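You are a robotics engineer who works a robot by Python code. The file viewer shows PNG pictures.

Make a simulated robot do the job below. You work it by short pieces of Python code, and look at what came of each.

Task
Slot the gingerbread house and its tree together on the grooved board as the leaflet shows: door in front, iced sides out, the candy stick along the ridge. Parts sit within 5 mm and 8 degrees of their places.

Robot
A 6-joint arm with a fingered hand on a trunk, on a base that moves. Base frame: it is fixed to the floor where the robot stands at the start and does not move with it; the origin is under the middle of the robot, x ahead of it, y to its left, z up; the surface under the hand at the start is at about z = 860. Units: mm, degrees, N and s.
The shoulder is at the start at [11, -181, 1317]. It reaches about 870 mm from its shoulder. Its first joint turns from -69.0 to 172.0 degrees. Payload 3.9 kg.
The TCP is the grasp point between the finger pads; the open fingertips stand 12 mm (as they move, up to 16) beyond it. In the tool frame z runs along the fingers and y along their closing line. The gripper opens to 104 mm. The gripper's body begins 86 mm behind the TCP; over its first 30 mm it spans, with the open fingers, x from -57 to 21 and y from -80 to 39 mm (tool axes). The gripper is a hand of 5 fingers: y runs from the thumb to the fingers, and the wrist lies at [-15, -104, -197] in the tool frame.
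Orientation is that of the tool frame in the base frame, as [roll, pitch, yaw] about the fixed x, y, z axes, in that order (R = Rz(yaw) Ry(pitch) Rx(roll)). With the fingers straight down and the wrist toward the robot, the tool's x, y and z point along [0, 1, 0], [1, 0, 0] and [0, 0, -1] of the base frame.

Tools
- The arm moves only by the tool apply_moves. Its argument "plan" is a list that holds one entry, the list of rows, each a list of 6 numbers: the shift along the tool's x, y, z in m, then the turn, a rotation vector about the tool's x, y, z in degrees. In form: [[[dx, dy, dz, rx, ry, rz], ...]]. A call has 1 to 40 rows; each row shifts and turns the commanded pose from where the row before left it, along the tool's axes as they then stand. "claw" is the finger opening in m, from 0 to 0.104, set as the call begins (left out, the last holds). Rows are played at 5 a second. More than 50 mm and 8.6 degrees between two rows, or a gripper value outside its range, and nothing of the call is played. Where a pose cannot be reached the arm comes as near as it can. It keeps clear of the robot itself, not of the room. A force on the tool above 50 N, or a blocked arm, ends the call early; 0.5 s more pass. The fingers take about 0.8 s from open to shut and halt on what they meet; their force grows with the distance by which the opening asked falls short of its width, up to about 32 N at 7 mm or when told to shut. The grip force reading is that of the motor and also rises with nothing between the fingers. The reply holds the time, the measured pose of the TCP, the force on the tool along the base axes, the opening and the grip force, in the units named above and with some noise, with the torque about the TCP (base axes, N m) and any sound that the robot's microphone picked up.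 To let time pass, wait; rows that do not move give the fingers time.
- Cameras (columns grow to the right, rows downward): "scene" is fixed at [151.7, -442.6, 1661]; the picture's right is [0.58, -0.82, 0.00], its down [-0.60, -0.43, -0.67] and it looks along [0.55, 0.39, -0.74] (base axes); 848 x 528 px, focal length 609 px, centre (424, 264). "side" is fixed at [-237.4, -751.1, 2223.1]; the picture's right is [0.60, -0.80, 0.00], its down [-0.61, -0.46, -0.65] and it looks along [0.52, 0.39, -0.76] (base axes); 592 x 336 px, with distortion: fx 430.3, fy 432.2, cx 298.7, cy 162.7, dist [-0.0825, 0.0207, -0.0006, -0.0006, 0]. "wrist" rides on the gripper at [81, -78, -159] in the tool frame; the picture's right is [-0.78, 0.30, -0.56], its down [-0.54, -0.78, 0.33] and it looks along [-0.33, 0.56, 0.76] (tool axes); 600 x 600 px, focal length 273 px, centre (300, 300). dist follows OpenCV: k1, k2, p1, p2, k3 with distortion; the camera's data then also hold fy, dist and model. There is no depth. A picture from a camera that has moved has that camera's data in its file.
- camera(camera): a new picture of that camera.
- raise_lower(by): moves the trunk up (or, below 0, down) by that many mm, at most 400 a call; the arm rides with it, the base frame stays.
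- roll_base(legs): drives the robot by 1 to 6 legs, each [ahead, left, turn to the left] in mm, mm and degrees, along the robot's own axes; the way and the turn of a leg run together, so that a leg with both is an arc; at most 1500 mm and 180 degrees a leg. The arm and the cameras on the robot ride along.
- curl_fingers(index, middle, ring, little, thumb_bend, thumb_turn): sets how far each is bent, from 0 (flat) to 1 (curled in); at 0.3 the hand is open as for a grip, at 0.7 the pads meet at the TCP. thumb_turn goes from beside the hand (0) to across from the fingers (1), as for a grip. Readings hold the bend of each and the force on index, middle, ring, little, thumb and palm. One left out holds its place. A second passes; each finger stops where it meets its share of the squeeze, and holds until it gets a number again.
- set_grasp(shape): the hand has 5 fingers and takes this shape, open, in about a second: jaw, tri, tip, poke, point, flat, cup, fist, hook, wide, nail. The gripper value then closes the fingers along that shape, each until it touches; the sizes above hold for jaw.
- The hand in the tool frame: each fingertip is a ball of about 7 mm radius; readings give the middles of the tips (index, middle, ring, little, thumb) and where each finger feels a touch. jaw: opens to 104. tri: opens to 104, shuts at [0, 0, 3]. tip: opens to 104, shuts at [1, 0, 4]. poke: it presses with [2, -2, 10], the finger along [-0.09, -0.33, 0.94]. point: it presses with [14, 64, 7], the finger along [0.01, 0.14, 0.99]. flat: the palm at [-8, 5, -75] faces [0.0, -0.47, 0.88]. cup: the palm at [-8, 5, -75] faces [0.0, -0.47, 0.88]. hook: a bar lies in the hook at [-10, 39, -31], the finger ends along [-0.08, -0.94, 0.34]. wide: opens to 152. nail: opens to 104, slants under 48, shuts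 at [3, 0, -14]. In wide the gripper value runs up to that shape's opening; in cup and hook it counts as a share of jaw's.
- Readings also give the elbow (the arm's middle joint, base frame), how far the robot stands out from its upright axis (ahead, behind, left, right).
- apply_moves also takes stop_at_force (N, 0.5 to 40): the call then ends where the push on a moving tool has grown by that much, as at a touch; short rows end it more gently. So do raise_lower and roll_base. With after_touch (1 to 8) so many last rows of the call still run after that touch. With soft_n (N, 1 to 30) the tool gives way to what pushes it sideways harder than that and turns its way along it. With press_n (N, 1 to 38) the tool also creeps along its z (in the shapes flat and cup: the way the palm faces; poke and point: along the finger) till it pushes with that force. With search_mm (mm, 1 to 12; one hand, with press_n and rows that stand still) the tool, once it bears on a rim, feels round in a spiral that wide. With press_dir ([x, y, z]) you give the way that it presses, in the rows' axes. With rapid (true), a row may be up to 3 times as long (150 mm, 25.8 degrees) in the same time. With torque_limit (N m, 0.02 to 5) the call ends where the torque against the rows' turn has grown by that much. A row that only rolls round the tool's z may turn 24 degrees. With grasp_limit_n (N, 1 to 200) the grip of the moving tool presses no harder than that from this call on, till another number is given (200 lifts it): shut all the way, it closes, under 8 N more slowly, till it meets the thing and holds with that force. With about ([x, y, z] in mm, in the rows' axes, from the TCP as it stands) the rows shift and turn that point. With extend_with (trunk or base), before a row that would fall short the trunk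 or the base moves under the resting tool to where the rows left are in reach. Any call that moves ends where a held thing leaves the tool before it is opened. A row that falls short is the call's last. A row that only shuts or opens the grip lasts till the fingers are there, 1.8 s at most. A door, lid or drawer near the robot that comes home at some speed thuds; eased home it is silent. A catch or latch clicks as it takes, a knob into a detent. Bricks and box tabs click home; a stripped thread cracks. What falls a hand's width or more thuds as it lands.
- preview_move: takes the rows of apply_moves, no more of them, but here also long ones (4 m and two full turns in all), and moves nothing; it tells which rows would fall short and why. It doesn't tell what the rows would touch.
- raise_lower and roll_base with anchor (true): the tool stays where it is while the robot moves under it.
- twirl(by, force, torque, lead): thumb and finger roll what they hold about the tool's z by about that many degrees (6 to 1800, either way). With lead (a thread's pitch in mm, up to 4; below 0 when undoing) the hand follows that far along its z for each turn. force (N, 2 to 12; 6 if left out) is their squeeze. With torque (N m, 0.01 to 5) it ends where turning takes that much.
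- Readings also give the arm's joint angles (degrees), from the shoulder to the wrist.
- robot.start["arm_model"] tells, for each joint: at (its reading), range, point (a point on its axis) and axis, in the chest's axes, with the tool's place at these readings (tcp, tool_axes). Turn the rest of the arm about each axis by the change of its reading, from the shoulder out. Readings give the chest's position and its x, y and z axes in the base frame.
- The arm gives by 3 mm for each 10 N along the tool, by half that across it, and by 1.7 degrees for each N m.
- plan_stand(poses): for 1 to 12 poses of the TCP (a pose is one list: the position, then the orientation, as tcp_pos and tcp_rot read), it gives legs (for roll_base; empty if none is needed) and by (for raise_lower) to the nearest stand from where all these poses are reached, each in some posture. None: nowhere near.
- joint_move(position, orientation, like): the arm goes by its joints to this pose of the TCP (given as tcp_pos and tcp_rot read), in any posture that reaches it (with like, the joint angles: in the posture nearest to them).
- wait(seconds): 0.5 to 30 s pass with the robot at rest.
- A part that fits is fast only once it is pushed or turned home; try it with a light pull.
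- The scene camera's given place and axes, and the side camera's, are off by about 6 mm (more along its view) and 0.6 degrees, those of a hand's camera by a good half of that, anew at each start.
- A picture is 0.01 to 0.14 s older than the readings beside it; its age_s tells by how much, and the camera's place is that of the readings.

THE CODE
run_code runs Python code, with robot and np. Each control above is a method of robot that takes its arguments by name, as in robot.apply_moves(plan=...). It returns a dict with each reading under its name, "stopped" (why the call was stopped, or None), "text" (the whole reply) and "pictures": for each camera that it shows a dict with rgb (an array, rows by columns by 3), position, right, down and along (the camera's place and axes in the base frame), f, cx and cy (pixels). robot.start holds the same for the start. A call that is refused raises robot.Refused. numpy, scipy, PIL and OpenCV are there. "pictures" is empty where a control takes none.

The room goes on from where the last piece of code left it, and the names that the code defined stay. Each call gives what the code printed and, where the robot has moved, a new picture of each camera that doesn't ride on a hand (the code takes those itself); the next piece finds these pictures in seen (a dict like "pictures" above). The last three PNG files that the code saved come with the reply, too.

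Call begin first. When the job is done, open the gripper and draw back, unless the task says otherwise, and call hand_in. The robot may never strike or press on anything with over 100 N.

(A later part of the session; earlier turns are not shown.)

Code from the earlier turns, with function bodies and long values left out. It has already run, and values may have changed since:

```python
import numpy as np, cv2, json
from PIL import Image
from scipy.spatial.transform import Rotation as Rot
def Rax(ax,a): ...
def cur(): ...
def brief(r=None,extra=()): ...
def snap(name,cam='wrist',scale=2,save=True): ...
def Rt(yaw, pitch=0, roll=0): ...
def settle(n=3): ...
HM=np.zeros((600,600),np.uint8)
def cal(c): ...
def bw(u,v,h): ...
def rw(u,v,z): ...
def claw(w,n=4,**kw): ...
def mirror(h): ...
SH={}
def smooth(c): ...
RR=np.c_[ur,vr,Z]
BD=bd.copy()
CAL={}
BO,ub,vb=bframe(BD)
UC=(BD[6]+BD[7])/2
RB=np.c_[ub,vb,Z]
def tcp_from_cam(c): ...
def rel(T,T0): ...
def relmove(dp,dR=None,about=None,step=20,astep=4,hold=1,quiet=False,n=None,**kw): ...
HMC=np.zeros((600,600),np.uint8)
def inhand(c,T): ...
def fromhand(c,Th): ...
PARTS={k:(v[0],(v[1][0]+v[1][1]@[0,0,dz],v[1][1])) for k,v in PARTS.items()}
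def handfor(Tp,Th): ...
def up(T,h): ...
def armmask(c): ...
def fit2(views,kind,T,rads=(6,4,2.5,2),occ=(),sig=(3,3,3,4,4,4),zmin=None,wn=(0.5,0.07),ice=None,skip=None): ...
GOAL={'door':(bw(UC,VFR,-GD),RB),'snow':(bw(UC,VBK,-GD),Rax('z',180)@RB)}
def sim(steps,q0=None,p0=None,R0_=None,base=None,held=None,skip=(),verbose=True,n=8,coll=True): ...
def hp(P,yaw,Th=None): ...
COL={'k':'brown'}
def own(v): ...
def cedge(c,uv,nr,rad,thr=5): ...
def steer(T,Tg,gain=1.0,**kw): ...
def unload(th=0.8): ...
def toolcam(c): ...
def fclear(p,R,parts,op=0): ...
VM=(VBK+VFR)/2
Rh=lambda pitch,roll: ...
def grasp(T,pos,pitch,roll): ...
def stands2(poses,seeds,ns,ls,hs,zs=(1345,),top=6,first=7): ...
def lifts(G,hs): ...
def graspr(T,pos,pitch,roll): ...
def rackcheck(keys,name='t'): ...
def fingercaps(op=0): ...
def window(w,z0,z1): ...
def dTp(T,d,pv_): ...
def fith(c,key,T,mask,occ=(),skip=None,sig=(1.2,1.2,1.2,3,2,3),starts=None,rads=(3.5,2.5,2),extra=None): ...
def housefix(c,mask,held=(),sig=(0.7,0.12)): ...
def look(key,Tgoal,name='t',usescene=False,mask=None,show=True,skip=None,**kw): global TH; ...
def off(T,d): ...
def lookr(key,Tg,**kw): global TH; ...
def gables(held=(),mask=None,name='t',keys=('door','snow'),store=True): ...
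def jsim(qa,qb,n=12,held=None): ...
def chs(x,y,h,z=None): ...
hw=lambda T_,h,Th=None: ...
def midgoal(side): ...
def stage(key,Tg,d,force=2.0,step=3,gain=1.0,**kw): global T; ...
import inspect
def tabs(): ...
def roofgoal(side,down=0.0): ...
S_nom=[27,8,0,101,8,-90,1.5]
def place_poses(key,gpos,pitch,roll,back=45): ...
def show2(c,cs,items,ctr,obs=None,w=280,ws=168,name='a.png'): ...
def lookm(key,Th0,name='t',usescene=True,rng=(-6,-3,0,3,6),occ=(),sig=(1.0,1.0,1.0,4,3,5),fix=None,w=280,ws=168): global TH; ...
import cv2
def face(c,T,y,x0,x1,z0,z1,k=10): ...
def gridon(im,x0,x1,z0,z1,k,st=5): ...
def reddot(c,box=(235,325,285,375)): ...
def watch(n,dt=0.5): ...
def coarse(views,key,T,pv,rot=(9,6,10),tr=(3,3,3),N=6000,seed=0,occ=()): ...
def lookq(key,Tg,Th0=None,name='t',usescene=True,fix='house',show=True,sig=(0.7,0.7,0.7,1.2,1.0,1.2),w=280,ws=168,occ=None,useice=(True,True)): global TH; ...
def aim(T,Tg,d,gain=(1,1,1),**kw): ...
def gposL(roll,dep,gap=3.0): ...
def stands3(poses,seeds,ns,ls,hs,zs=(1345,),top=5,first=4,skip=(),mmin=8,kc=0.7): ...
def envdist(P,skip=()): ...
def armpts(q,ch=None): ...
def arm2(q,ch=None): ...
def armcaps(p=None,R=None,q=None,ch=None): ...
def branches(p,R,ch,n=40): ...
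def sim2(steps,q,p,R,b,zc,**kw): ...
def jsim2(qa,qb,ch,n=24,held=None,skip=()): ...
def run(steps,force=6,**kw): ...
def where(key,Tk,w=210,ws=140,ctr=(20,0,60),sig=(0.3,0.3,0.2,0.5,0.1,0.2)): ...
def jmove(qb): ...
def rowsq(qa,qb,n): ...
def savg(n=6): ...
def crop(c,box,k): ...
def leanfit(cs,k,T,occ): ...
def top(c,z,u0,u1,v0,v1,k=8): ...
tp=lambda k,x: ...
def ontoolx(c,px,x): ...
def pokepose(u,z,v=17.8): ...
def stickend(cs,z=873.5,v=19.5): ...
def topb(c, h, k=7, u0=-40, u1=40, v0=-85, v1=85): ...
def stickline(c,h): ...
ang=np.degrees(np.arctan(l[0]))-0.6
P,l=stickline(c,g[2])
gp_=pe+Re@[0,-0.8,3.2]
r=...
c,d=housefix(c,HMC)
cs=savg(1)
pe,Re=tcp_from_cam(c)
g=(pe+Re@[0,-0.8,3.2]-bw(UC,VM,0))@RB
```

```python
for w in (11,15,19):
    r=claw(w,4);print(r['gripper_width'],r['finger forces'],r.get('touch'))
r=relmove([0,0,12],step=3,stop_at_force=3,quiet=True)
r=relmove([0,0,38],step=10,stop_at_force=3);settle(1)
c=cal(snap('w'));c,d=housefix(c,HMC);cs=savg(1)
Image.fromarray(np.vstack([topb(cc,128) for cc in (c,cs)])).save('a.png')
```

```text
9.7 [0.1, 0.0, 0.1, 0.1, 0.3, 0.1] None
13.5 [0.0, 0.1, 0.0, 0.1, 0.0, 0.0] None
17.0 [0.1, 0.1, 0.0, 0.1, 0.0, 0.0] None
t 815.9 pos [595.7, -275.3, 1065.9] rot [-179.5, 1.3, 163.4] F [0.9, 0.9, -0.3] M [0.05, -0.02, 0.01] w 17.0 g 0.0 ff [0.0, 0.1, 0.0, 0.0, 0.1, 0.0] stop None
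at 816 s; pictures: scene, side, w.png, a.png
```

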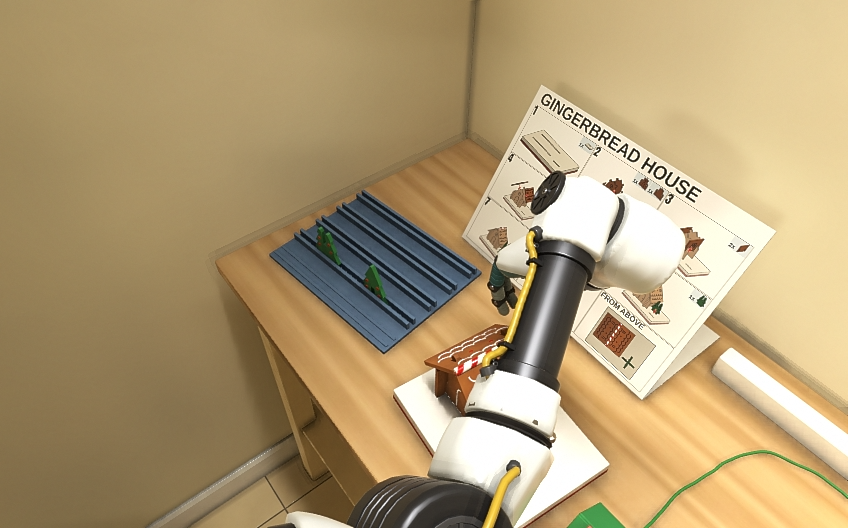

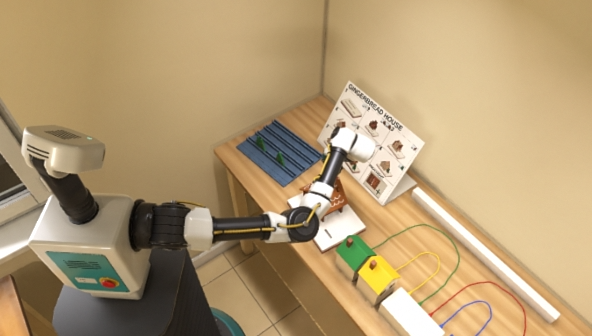

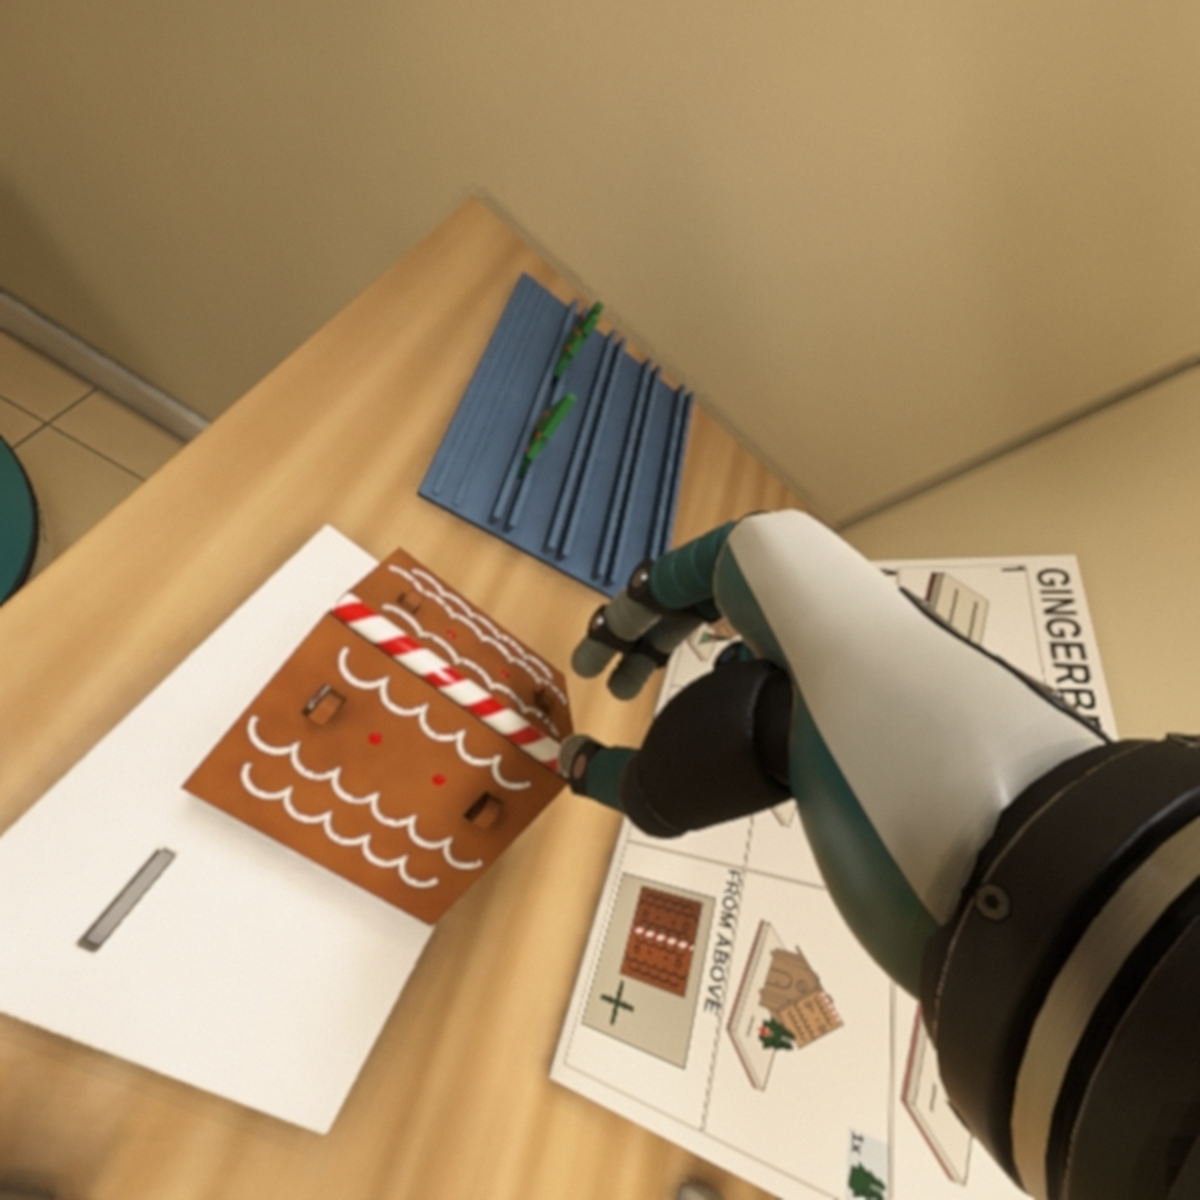

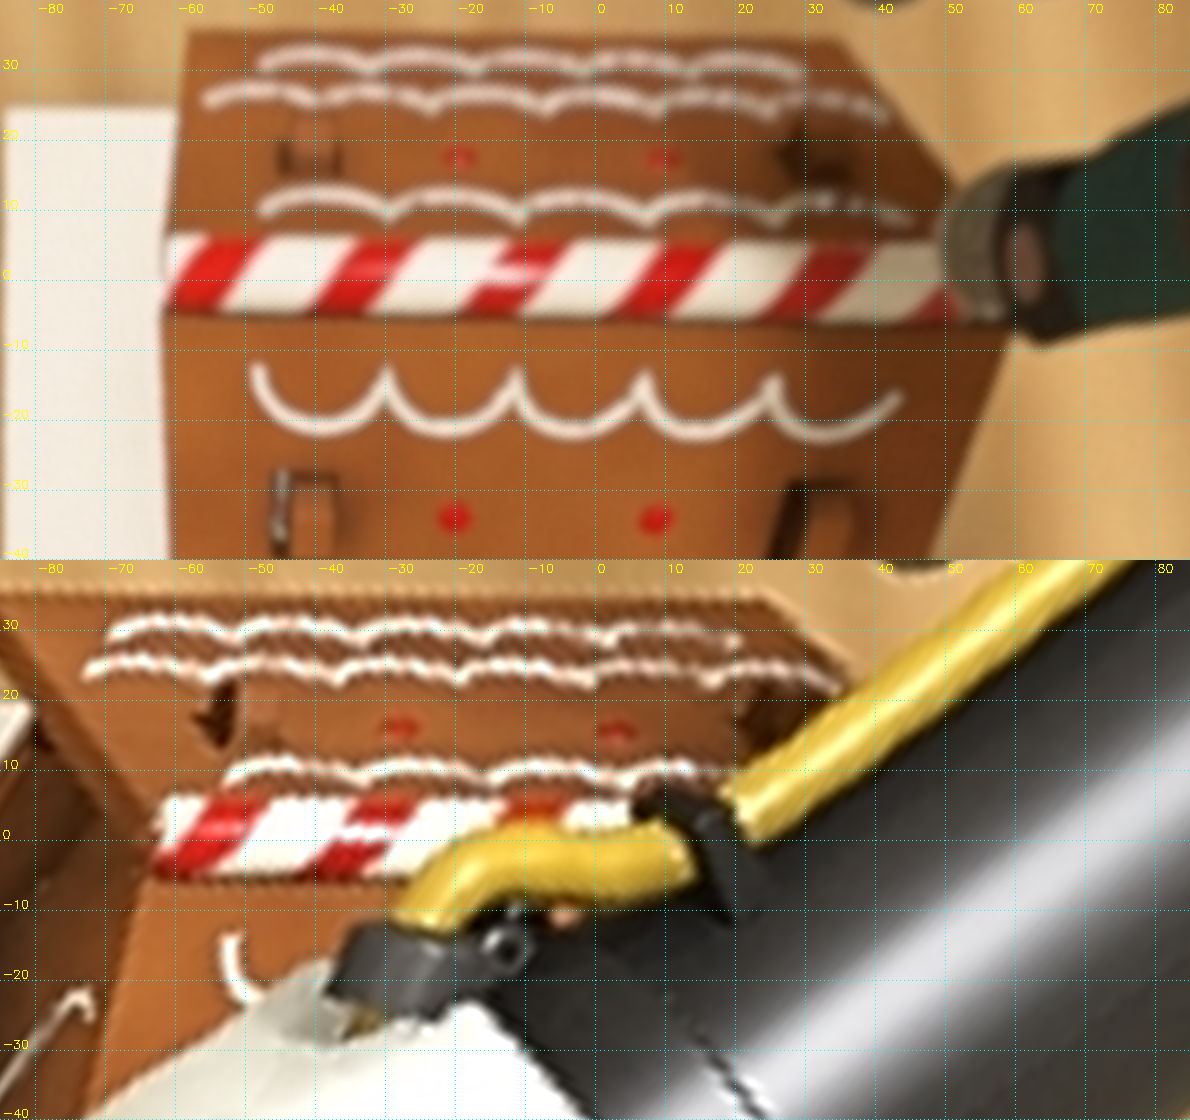

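```python
CAL['b9']=c
steps=[('m',np.array([590,-170,1075.]),Rt(25,0,0)),('m',np.array([560,-120,1060.]),Rt(-9,0,0))];MM,CC_,*_=sim(steps)
if MM>10 and CC_[0]>30: run(steps)
SC3=savg(10)
TA0=(rw(-63,63,868.5),RR)
gam=lambda a,g_=0.6:np.clip(255*(a/255.)**g_,0,255).astype(np.uint8)
Image.fromarray(gam(np.hstack([gridon(face(cc,TA0,-3.5,-40,40,0,90,11),-40,40,0,90,11,5) for cc in (CAL['st2'],CAL['st1'])]))).save('a.png')
```

```text
m [ 590. -170. 1075.] q [13, 57, 99, 47, -73, 18] margin 37 clear (47.9, 'roofRH', 0)
m [ 560. -120. 1060.] q [21, 30, 102, 5, -96, 41] margin 18 clear (90.1, 'doorH', 0)
t 821.6 pos [592.0, -169.5, 1075.3] rot [179.8, 0.2, 114.9] F [-1.5, 0.1, 0.0] M [0.0, -0.04, 0.0] w 17.0 g 0.1 ff [0.0, 0.0, 0.0, 0.1, 0.0, 0.0] stop None ('joint angles', [14.1, 56.8, 0.0, 100.1, 47.3, -74.1, 18.3])
t 824.5 pos [559.9, -120.0, 1058.6] rot [179.8, 0.2, 80.9] F [0.0, -0.6, 0.6] M [0.04, -0.03, -0.03] w 17.0 g 0.1 ff [0.0, 0.0, 0.0, 0.0, 0.0, 0.0] stop None ('joint angles', [21.4, 30.3, 0.0, 103.5, 5.1, -96.9, 41.7])
at 824 s; pictures: scene, side, a.png
```

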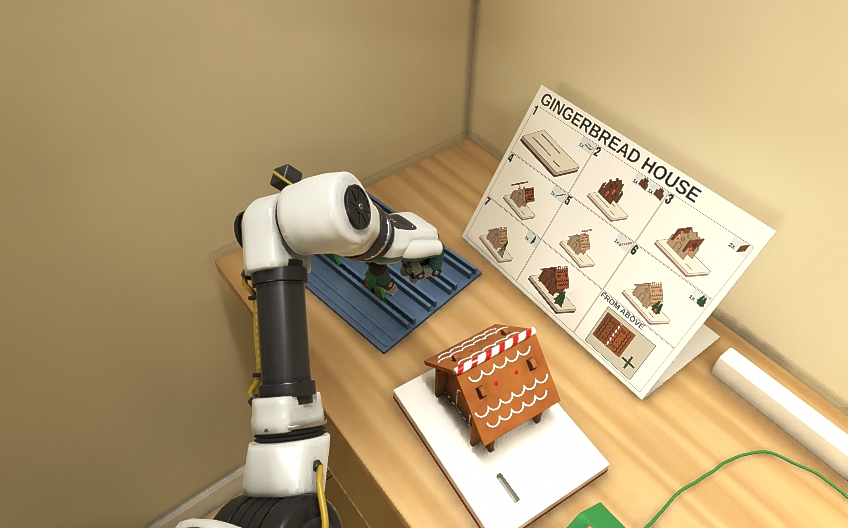

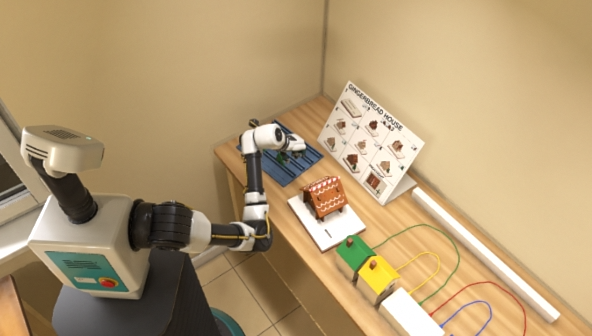

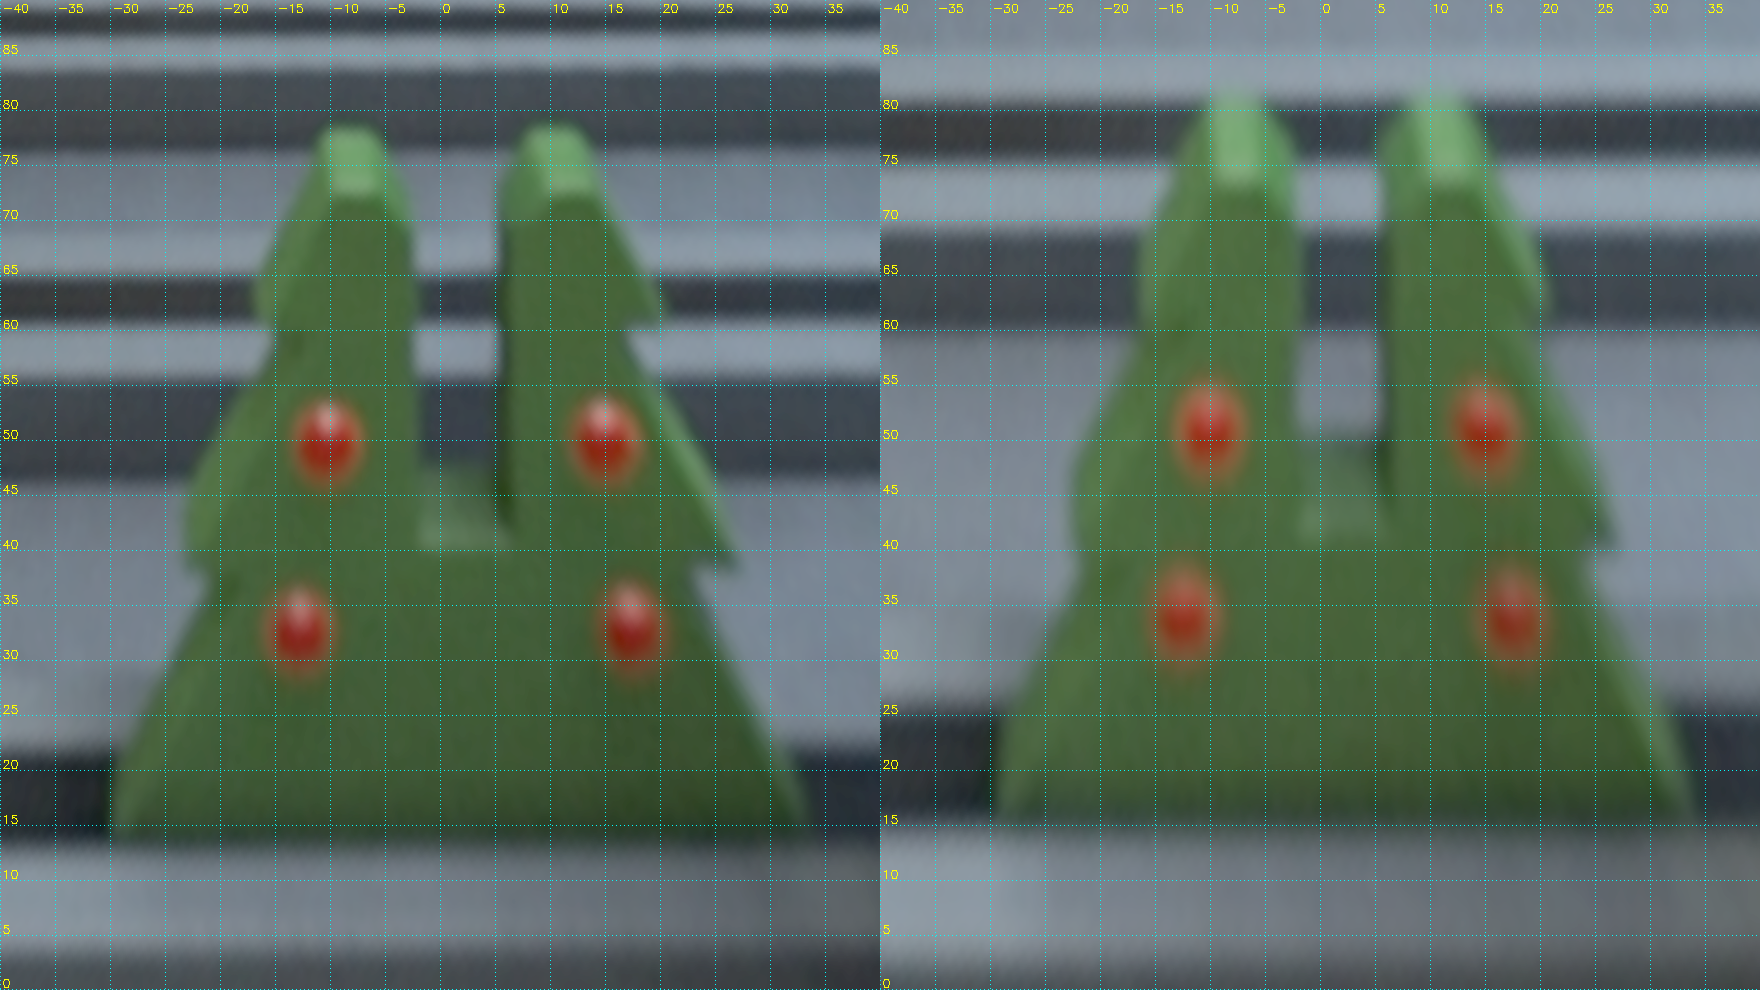

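```python
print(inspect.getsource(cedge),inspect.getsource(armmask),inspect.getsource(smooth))
SH['treeA']=[mirror([(20,0),(20,15),(31.5,15),(20.3,39.3),(24.7,39.3),(14,61.8),(17.5,61.8),(11.8,73.7),(7.5,73.7),(4.3,70.5),(4.3,41.3)])]
SH['treeB']=[mirror([(4.3,26.3),(4.3,3),(7.3,0),(31.5,0),(20.3,24.3),(24.7,24.3),(14,46.8),(17.5,46.8),(1.0,81)])]
TREES={'treeA':('treeA',(rw(-60.8,63.8,867),RR)),'treeB':('treeB',(rw(59,64.5,867),RR))}
for k in TREES: PARTS[k]=TREES[k]
UT=(BD[11]+BD[12])/2;VT=BD[13];GOAL['treeA']=(bw(UT,VT,-15),RB);GOAL['treeB']=(bw(UT,VT,0),Rax('z',90)@RB);print(UT,VT,BD)
gA=[0,1.3,61]
pk=lifts(grasp(TREES['treeA'][1],gA,1,0),(0,45,130));o=stands3(pk,[S_nom],(-120,-80,-40,0,40),(-50,0,50,100),(15,25,35,45),top=4,first=7,kc=2,skip=('treeAR',))
pl=lifts(grasp(GOAL['treeA'],gA,1,0),(0,45,130));o=stands3(pl,[S_nom],(-200,-160,-120,-80,-40,0),(-200,-150,-100,-50,0,50),(-25,-15,-5,5,15),top=8,first=0,kc=2,skip=('board',))
```

```text
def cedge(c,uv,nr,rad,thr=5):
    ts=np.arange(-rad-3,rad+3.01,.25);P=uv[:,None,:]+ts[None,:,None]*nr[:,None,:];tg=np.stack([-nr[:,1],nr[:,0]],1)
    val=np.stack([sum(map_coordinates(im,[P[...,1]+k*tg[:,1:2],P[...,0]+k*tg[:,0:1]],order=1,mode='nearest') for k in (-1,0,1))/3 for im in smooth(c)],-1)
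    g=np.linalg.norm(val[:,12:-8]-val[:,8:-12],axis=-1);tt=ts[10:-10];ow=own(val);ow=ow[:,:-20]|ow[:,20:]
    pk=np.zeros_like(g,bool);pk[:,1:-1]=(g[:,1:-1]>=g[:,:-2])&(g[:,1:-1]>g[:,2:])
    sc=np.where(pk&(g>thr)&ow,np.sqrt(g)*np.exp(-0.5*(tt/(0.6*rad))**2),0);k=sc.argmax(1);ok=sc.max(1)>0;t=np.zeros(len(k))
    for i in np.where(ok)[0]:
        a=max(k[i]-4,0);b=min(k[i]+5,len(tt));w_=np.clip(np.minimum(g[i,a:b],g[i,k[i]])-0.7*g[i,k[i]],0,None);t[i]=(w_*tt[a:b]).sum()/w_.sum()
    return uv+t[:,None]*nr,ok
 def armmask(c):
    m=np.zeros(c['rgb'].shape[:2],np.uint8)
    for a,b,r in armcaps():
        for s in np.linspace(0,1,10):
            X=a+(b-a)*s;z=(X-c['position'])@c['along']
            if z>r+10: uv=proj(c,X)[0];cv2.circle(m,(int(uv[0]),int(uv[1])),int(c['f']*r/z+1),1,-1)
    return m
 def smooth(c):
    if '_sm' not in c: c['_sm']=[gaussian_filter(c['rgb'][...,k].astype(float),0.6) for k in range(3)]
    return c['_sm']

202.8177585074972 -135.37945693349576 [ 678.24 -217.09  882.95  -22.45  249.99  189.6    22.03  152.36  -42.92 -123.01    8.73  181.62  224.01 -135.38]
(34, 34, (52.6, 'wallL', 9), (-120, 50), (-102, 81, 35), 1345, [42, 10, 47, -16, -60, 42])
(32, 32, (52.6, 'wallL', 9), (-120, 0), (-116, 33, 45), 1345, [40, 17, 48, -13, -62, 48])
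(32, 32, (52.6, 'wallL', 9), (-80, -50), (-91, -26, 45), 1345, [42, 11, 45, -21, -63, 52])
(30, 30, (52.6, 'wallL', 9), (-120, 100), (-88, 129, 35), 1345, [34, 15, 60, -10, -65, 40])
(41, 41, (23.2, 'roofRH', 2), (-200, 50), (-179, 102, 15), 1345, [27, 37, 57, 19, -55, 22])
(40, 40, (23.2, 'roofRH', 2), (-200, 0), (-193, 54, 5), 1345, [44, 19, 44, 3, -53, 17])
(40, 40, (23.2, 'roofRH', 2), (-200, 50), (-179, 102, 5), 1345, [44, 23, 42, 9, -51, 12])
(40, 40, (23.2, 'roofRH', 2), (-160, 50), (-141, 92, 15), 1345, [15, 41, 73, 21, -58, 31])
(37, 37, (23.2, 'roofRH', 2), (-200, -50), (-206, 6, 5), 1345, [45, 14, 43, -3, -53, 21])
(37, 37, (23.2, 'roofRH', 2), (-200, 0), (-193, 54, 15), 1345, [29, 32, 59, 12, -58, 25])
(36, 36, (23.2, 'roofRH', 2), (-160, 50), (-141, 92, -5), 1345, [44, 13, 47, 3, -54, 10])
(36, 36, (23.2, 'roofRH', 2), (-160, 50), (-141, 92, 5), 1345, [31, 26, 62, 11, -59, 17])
at 824 s; pictures: none, as the robot has not moved
```

```python
G,Rg=grasp(TREES['treeA'][1],gA,1,0)
steps=[('b',-110,75,33,'tr'),('m',G+[0,0,120],Rg),('m',G+[0,0,45],Rg)];MM,CC_,*_=sim(steps)
if MM>10 and CC_[0]>15 and run(steps):
    claw(22,3);settle(1);c=cal(snap('t',save=False));cs=savg(2);COL['k']='green'
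    T2,cw,obs,q_,dc=fit2([(c,HM|HMC),(cs,armmask(cs))],'treeA',TREES['treeA'][1],(4,3,2),(),sig=(2,1.5,0.7,2,0.3,1),wn=(0.5,0.05),zmin=886)
    print(rel(T2,TREES['treeA'][1]),q_,dc);show2(cw,cs,[('treeA',T2),TREES['treeB']],T2[0]+[0,0,40],obs,168,120)
```

```text
b [ 545.  -36. 1059.] q [21, 30, 103, 5, -96, 41] margin 18 clear (113.5, 'doorH', 3)
m [ 650.  111. 1048.] q [50, 9, 56, -15, -76, 35] margin 20 clear (52.6, 'wallL', 9)
m [650. 111. 973.] q [47, 8, 48, -17, -65, 39] margin 32 clear (22.5, 'treeAR', 3)
t 826.7 pos [545.6, -36.3, 1057.9] rot [179.9, 0.2, 78.8] F [-0.8, -0.1, 1.0] M [-0.03, 0.02, 0.04] w 17.0 g 0.0 ff [0.1, 0.0, 0.0, 0.1, 0.0, 0.0] stop None ('robot x, y, heading', [-109.2, 75.6, 33.1]) ('joint angles', [21.5, 30.2, 0.0, 103.4, 5.0, -96.9, 41.5]) ('elbow', [201.7, -138.6, 1090.8])
t 834.5 pos [648.5, 110.7, 1051.3] rot [179.0, -0.2, 81.5] F [-0.1, 0.1, -0.7] M [0.01, 0.02, -0.02] w 17.0 g 0.1 ff [0.0, 0.0, 0.0, 0.0, 0.0, 0.0] stop None ('joint angles', [49.8, 9.1, 0.0, 58.9, -15.8, -77.5, 35.1])
t 838.6 pos [653.2, 111.0, 970.7] rot [179.0, 0.0, 81.2] F [0.1, -0.3, 0.1] M [-0.01, 0.01, -0.02] w 17.0 g 0.0 ff [0.0, 0.1, 0.0, 0.0, 0.1, 0.0] stop None ('joint angles', [47.3, 8.5, 0.0, 48.3, -17.8, -65.2, 39.9])
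[ 0.54  0.81 -0.31 -0.07  0.06 -0.06] [(49, 0.68), (56, 0.13)] [ 0.48 -0.52  0.02  0.01  0.02 -0.  ]
at 840 s; pictures: scene, side, a.png
```

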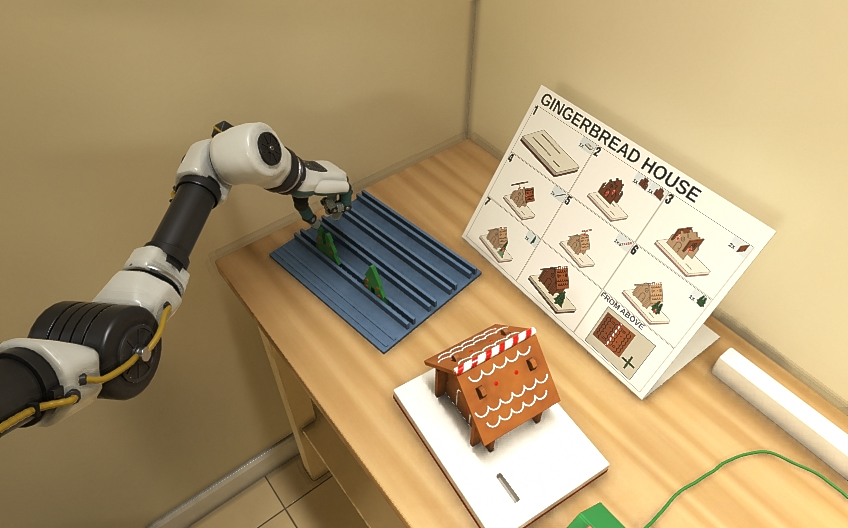

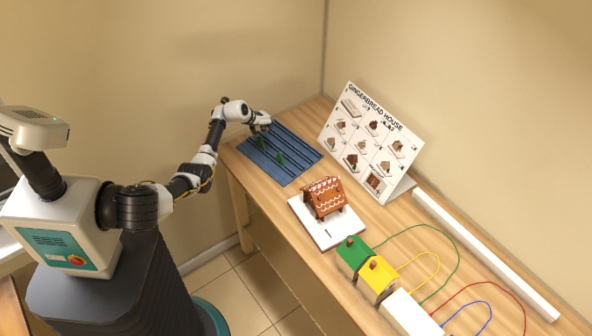

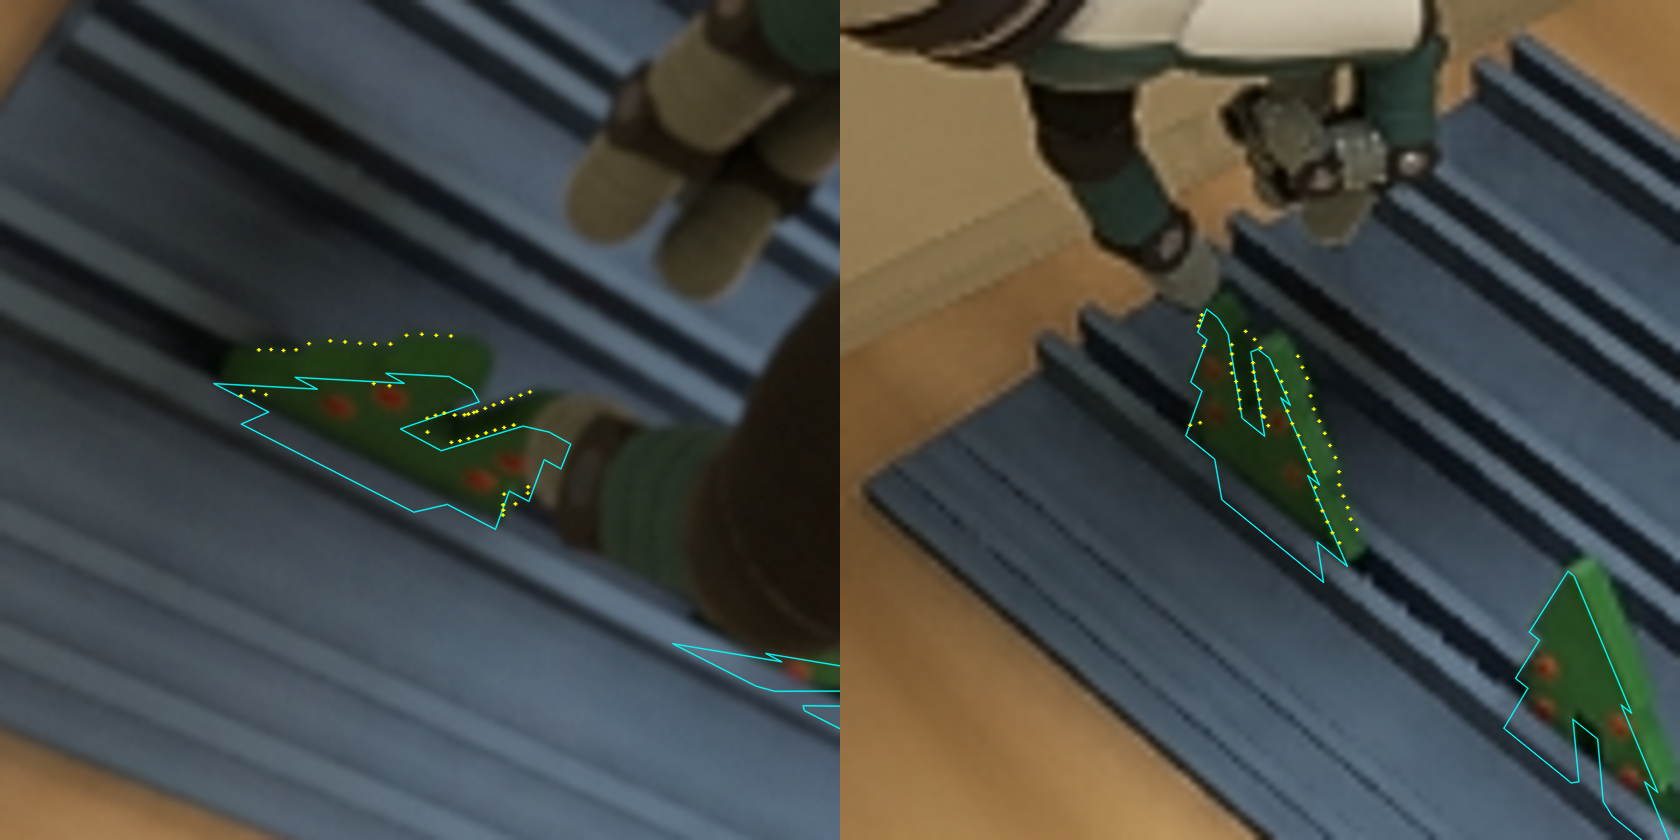

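```python
TREES['treeA']=PARTS['treeA']=('treeA',T2);G,Rg=grasp(T2,gA,1,0);pe,Re=tcp_from_cam(cw);print(G-pe)
r=relmove(G+[0,0,25]-pe,Rg@Re.T,step=8,stop_at_force=3,quiet=True);r=relmove([0,0,-25],step=5,stop_at_force=3);settle(1)
c=cal(snap('t',save=False));cs=savg(1)
T3,cw,obs,q_,dc=fit2([(c,HM|HMC),(cs,armmask(cs))],'treeA',T2,(3,2),(),sig=(0.4,0.4,0.3,1,0.2,0.5),wn=(0.8,0.08),zmin=886);pe,Re=tcp_from_cam(cw);print(rel(T3,T2),q_,dc,'tcp in part',(pe-T3[0])@T3[1])
err=G-pe
if np.linalg.norm(err)>1.2 and not r['stopped']:
    relmove(err,quiet=True);settle(1);c=cal(snap('t',save=False));T3,cw,obs,q_,dc=fit2([(c,HM|HMC),(cs,armmask(cs))],'treeA',T2,(3,2),(),sig=(0.4,0.4,0.3,1,0.2,0.5),wn=(0.8,0.08),zmin=886);pe,Re=tcp_from_cam(cw);print('tcp in part',(pe-T3[0])@T3[1])
TH=THref=inhand(cw,T3)
if not r['stopped']:
    r=claw(0,9,grasp_limit_n=10);brief(r,['fingertips','touch','mean force'])
    r=relmove([0,0,20],step=3,stop_at_force=3.5)
    if not r['stopped']: r=relmove([0,0,30],step=8,stop_at_force=3.5);del TREES['treeA']
settle(1);c=cal(snap('t',save=False));cs=savg(2);T=fromhand(c,TH);show2(c,cs,[('treeA',T)],T[0]+[0,0,35],None,168,120)
```

```text
[ -2.99   0.17 -44.03]
t 842.6 pos [647.3, 110.6, 926.6] rot [179.1, 0.0, 81.1] F [0.0, -0.2, 0.1] M [-0.02, -0.01, 0.01] w 19.1 g 0.1 ff [0.1, 0.0, 0.1, 0.0, 0.0, 0.0] stop None
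[-0.24 -0.04  0.09 -0.23 -0.03  0.42] [(25, 0.56), (31, 0.18)] [-3.95  0.71 -0.09 -0.02 -0.    0.01] tcp in part [-3.46 -3.29 57.74]
tcp in part [ 3.04  2.27 62.98]
t 846.6 pos [651.0, 105.5, 929.1] rot [179.1, 0.0, 81.1] F [1.1, -0.3, -0.2] M [-0.02, 0.02, -0.02] w 0.0 g 10.0 ff [7.3, 4.2, 0.1, 0.1, 11.6, 0.0] stop None ('fingertips', [[8.3, 7.7, 4.6], [-9.7, 9.0, 3.2], [-24.7, -6.1, -64.9], [-36.2, -7.4, -70.1], [-0.1, -9.1, 4.1]]) ('touch', [[9.0, 4.2, 4.3], [-9.5, 4.1, 1.9], None, None, [-0.5, -3.1, 4.1]]) ('mean force', [-0.13, 0.01, 0.13])
t 848.5 pos [652.9, 107.5, 950.4] rot [179.1, 0.1, 81.1] F [-0.3, -1.3, -0.4] M [0.02, 0.0, 0.0] w 0.0 g 9.8 ff [6.2, 5.1, 0.0, 0.0, 10.9, 0.0] stop None
t 850.3 pos [651.0, 106.3, 979.6] rot [179.1, 0.0, 81.1] F [-0.3, 0.3, -0.2] M [0.01, -0.02, -0.02] w 0.0 g 10.3 ff [6.1, 5.0, 0.0, 0.0, 11.0, 0.0] stop None
at 851 s; pictures: scene, side, a.png
```

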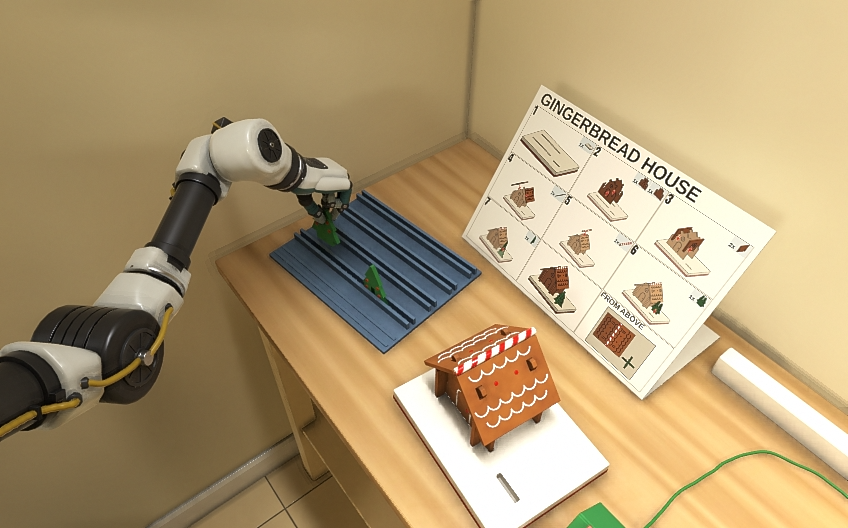

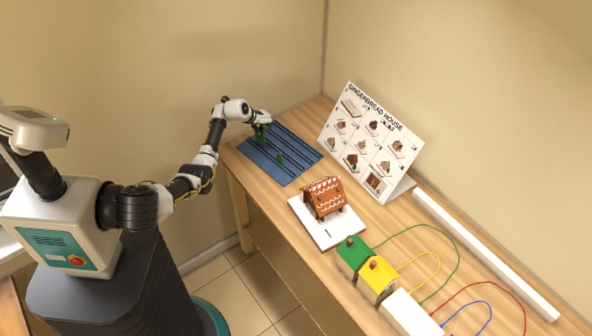

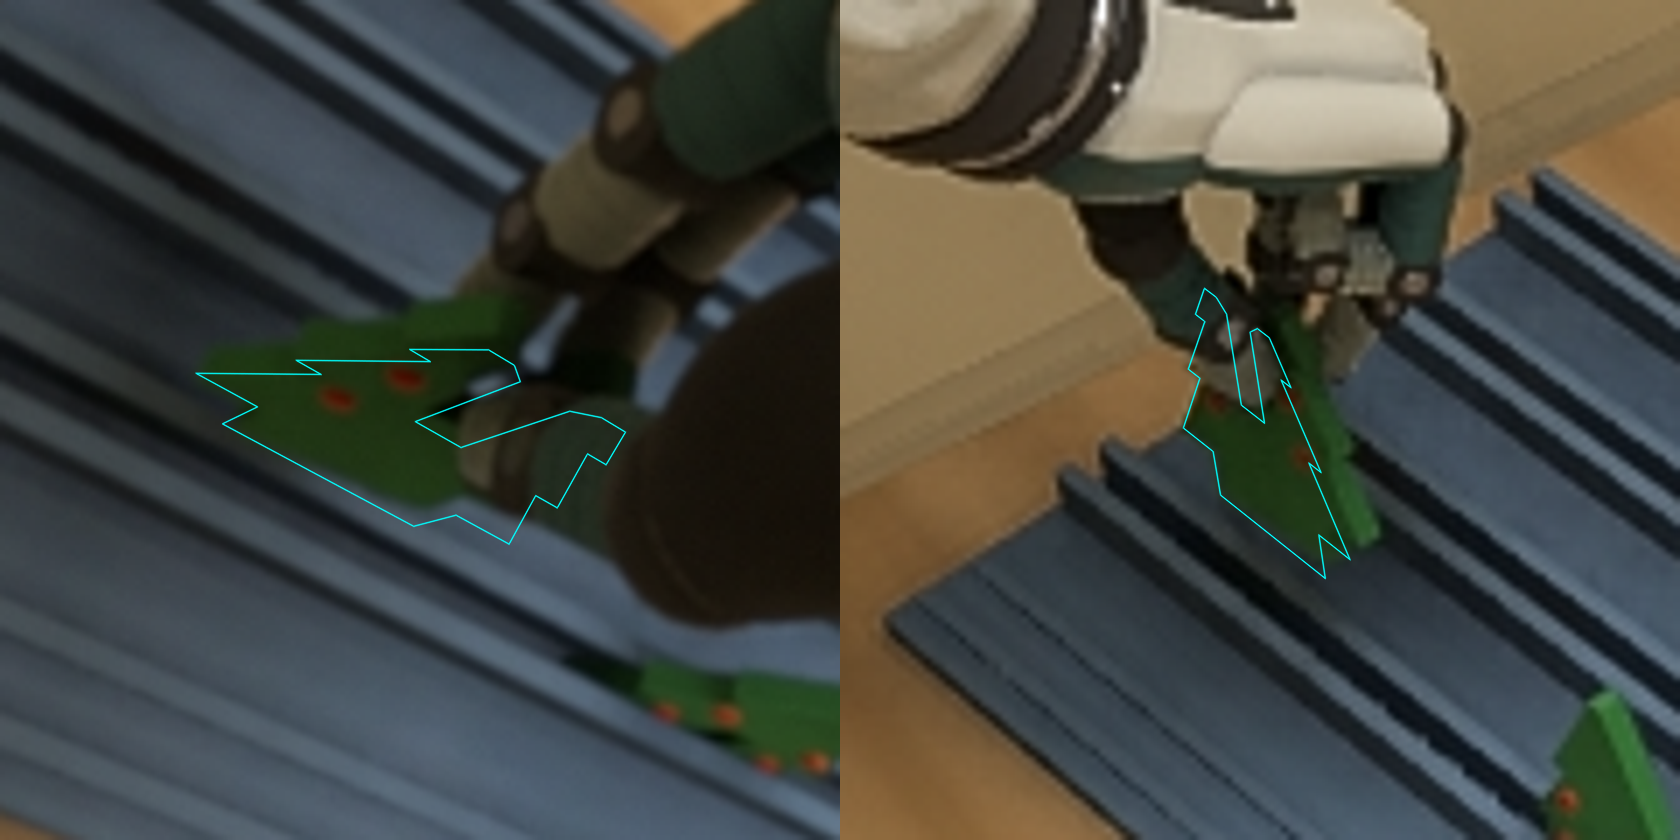

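```python
Gn,Rn=grasp((np.zeros(3),np.eye(3)),[0,0,62.5],1,0);THnomA=(-Rn.T@Gn,Rn.T);TH=THref=THnomA
p,R=cur();hvA=handfor(up(GOAL['treeA'],60),TH)
steps=[('m',p+[-30,-40,100],R),('m',np.array([530,-60,1080.]),Rt(-10,0,0)),('b',-165,95,15,'tr'),('m',np.array([hvA[0][0],hvA[0][1],1050.]),hvA[1]),('m',*hvA)]
MM,CC_,*_=sim(steps,held=('treeA',TH))
if MM>10 and CC_[0]>20 and run(steps,force=5):
    settle(1);c=cal(snap('w'));cs=savg(3);T=fromhand(c,TH);show2(c,cs,[('treeA',T)],T[0]+[0,0,35],None,168,105)
```

```text
m [ 621.   66. 1080.] q [43, 14, 75, -10, -88, 32] margin 27 clear (47.0, 'rack', 99)
m [ 530.  -60. 1080.] q [16, 40, 110, 15, -98, 47] margin 16 clear (73.9, 'treeBR', 99)
b [ 400. -233. 1080.] q [16, 40, 110, 15, -98, 47] margin 17 clear (97.9, 'roofLH', 99)
m [ 476. -353. 1050.] q [24, 47, 80, 26, -74, 29] margin 20 clear (34.4, 'roofRH', 99)
m [ 476. -353.  990.] q [22, 43, 74, 23, -66, 28] margin 41 clear (8.3, 'roofRH', 99)
at 851 s; pictures: none, as the robot has not moved
```

```python
hvA=handfor(off(up(GOAL['treeA'],60),[6,0,0]),TH)
steps=[('m',p+[-30,-40,100],R),('m',np.array([530,-60,1080.]),Rt(-10,0,0)),('b',-165,95,15,'tr'),('m',np.array([hvA[0][0],hvA[0][1],1050.]),hvA[1]),('m',*hvA)]
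MM,CC_,*_=sim(steps,held=('treeA',TH),verbose=False);print(MM,CC_)
if MM>10 and CC_[0]>12 and run(steps,force=5):
    settle(1);c=cal(snap('w'));cs=savg(3);T=fromhand(c,TH);show2(c,cs,[('treeA',T)],T[0]+[0,0,35],None,168,105)
```

```text
16.10119289769736 (13.9, 'roofRH', 99)
t 855.8 pos [620.2, 67.5, 1080.4] rot [179.1, 0.0, 81.1] F [-0.5, 1.0, -0.2] M [0.0, 0.01, -0.02] w 0.0 g 6.5 ff [4.5, 3.9, 0.0, 0.0, 8.1, 0.1] stop None ('joint angles', [43.5, 13.4, 0.0, 76.2, -11.2, -88.3, 32.1])
t 862.6 pos [531.1, -60.4, 1081.7] rot [179.7, -0.1, 80.2] F [0.5, 0.4, -0.4] M [-0.01, 0.0, 0.01] w 0.0 g 6.7 ff [4.4, 4.0, 0.0, 0.0, 7.9, 0.1] stop None ('joint angles', [16.9, 39.6, 0.0, 110.8, 14.7, -98.7, 46.5])
t 864.9 pos [400.9, -235.1, 1081.1] rot [179.9, 0.0, 61.6] F [1.6, -0.1, -0.1] M [-0.03, -0.01, 0.04] w 0.0 g 7.2 ff [4.5, 3.9, 0.0, 0.0, 7.9, 0.1] stop None ('robot x, y, heading', [-165.6, 93.3, 14.8]) ('joint angles', [17.1, 39.3, 0.0, 110.6, 14.4, -99.1, 46.6]) ('elbow', [47.0, -253.7, 1109.8])
t 871.5 pos [473.4, -358.4, 1049.8] rot [179.1, -0.2, 67.3] F [0.2, 0.1, 0.3] M [-0.02, 0.02, 0.01] w 0.0 g 7.0 ff [4.6, 3.7, 0.0, 0.0, 7.7, 0.1] stop None ('joint angles', [24.5, 47.7, 0.0, 81.1, 26.4, -75.1, 29.7])
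t 874.5 pos [474.1, -357.9, 989.5] rot [178.8, 0.1, 67.8] F [-0.4, 0.7, -1.0] M [0.02, 0.03, -0.02] w 0.0 g 6.8 ff [4.7, 3.5, 0.0, 0.0, 7.6, 0.0] stop None ('joint angles', [21.7, 44.0, 0.0, 75.4, 23.3, -66.7, 28.4])
at 875 s; pictures: scene, side, w.png, a.png
```

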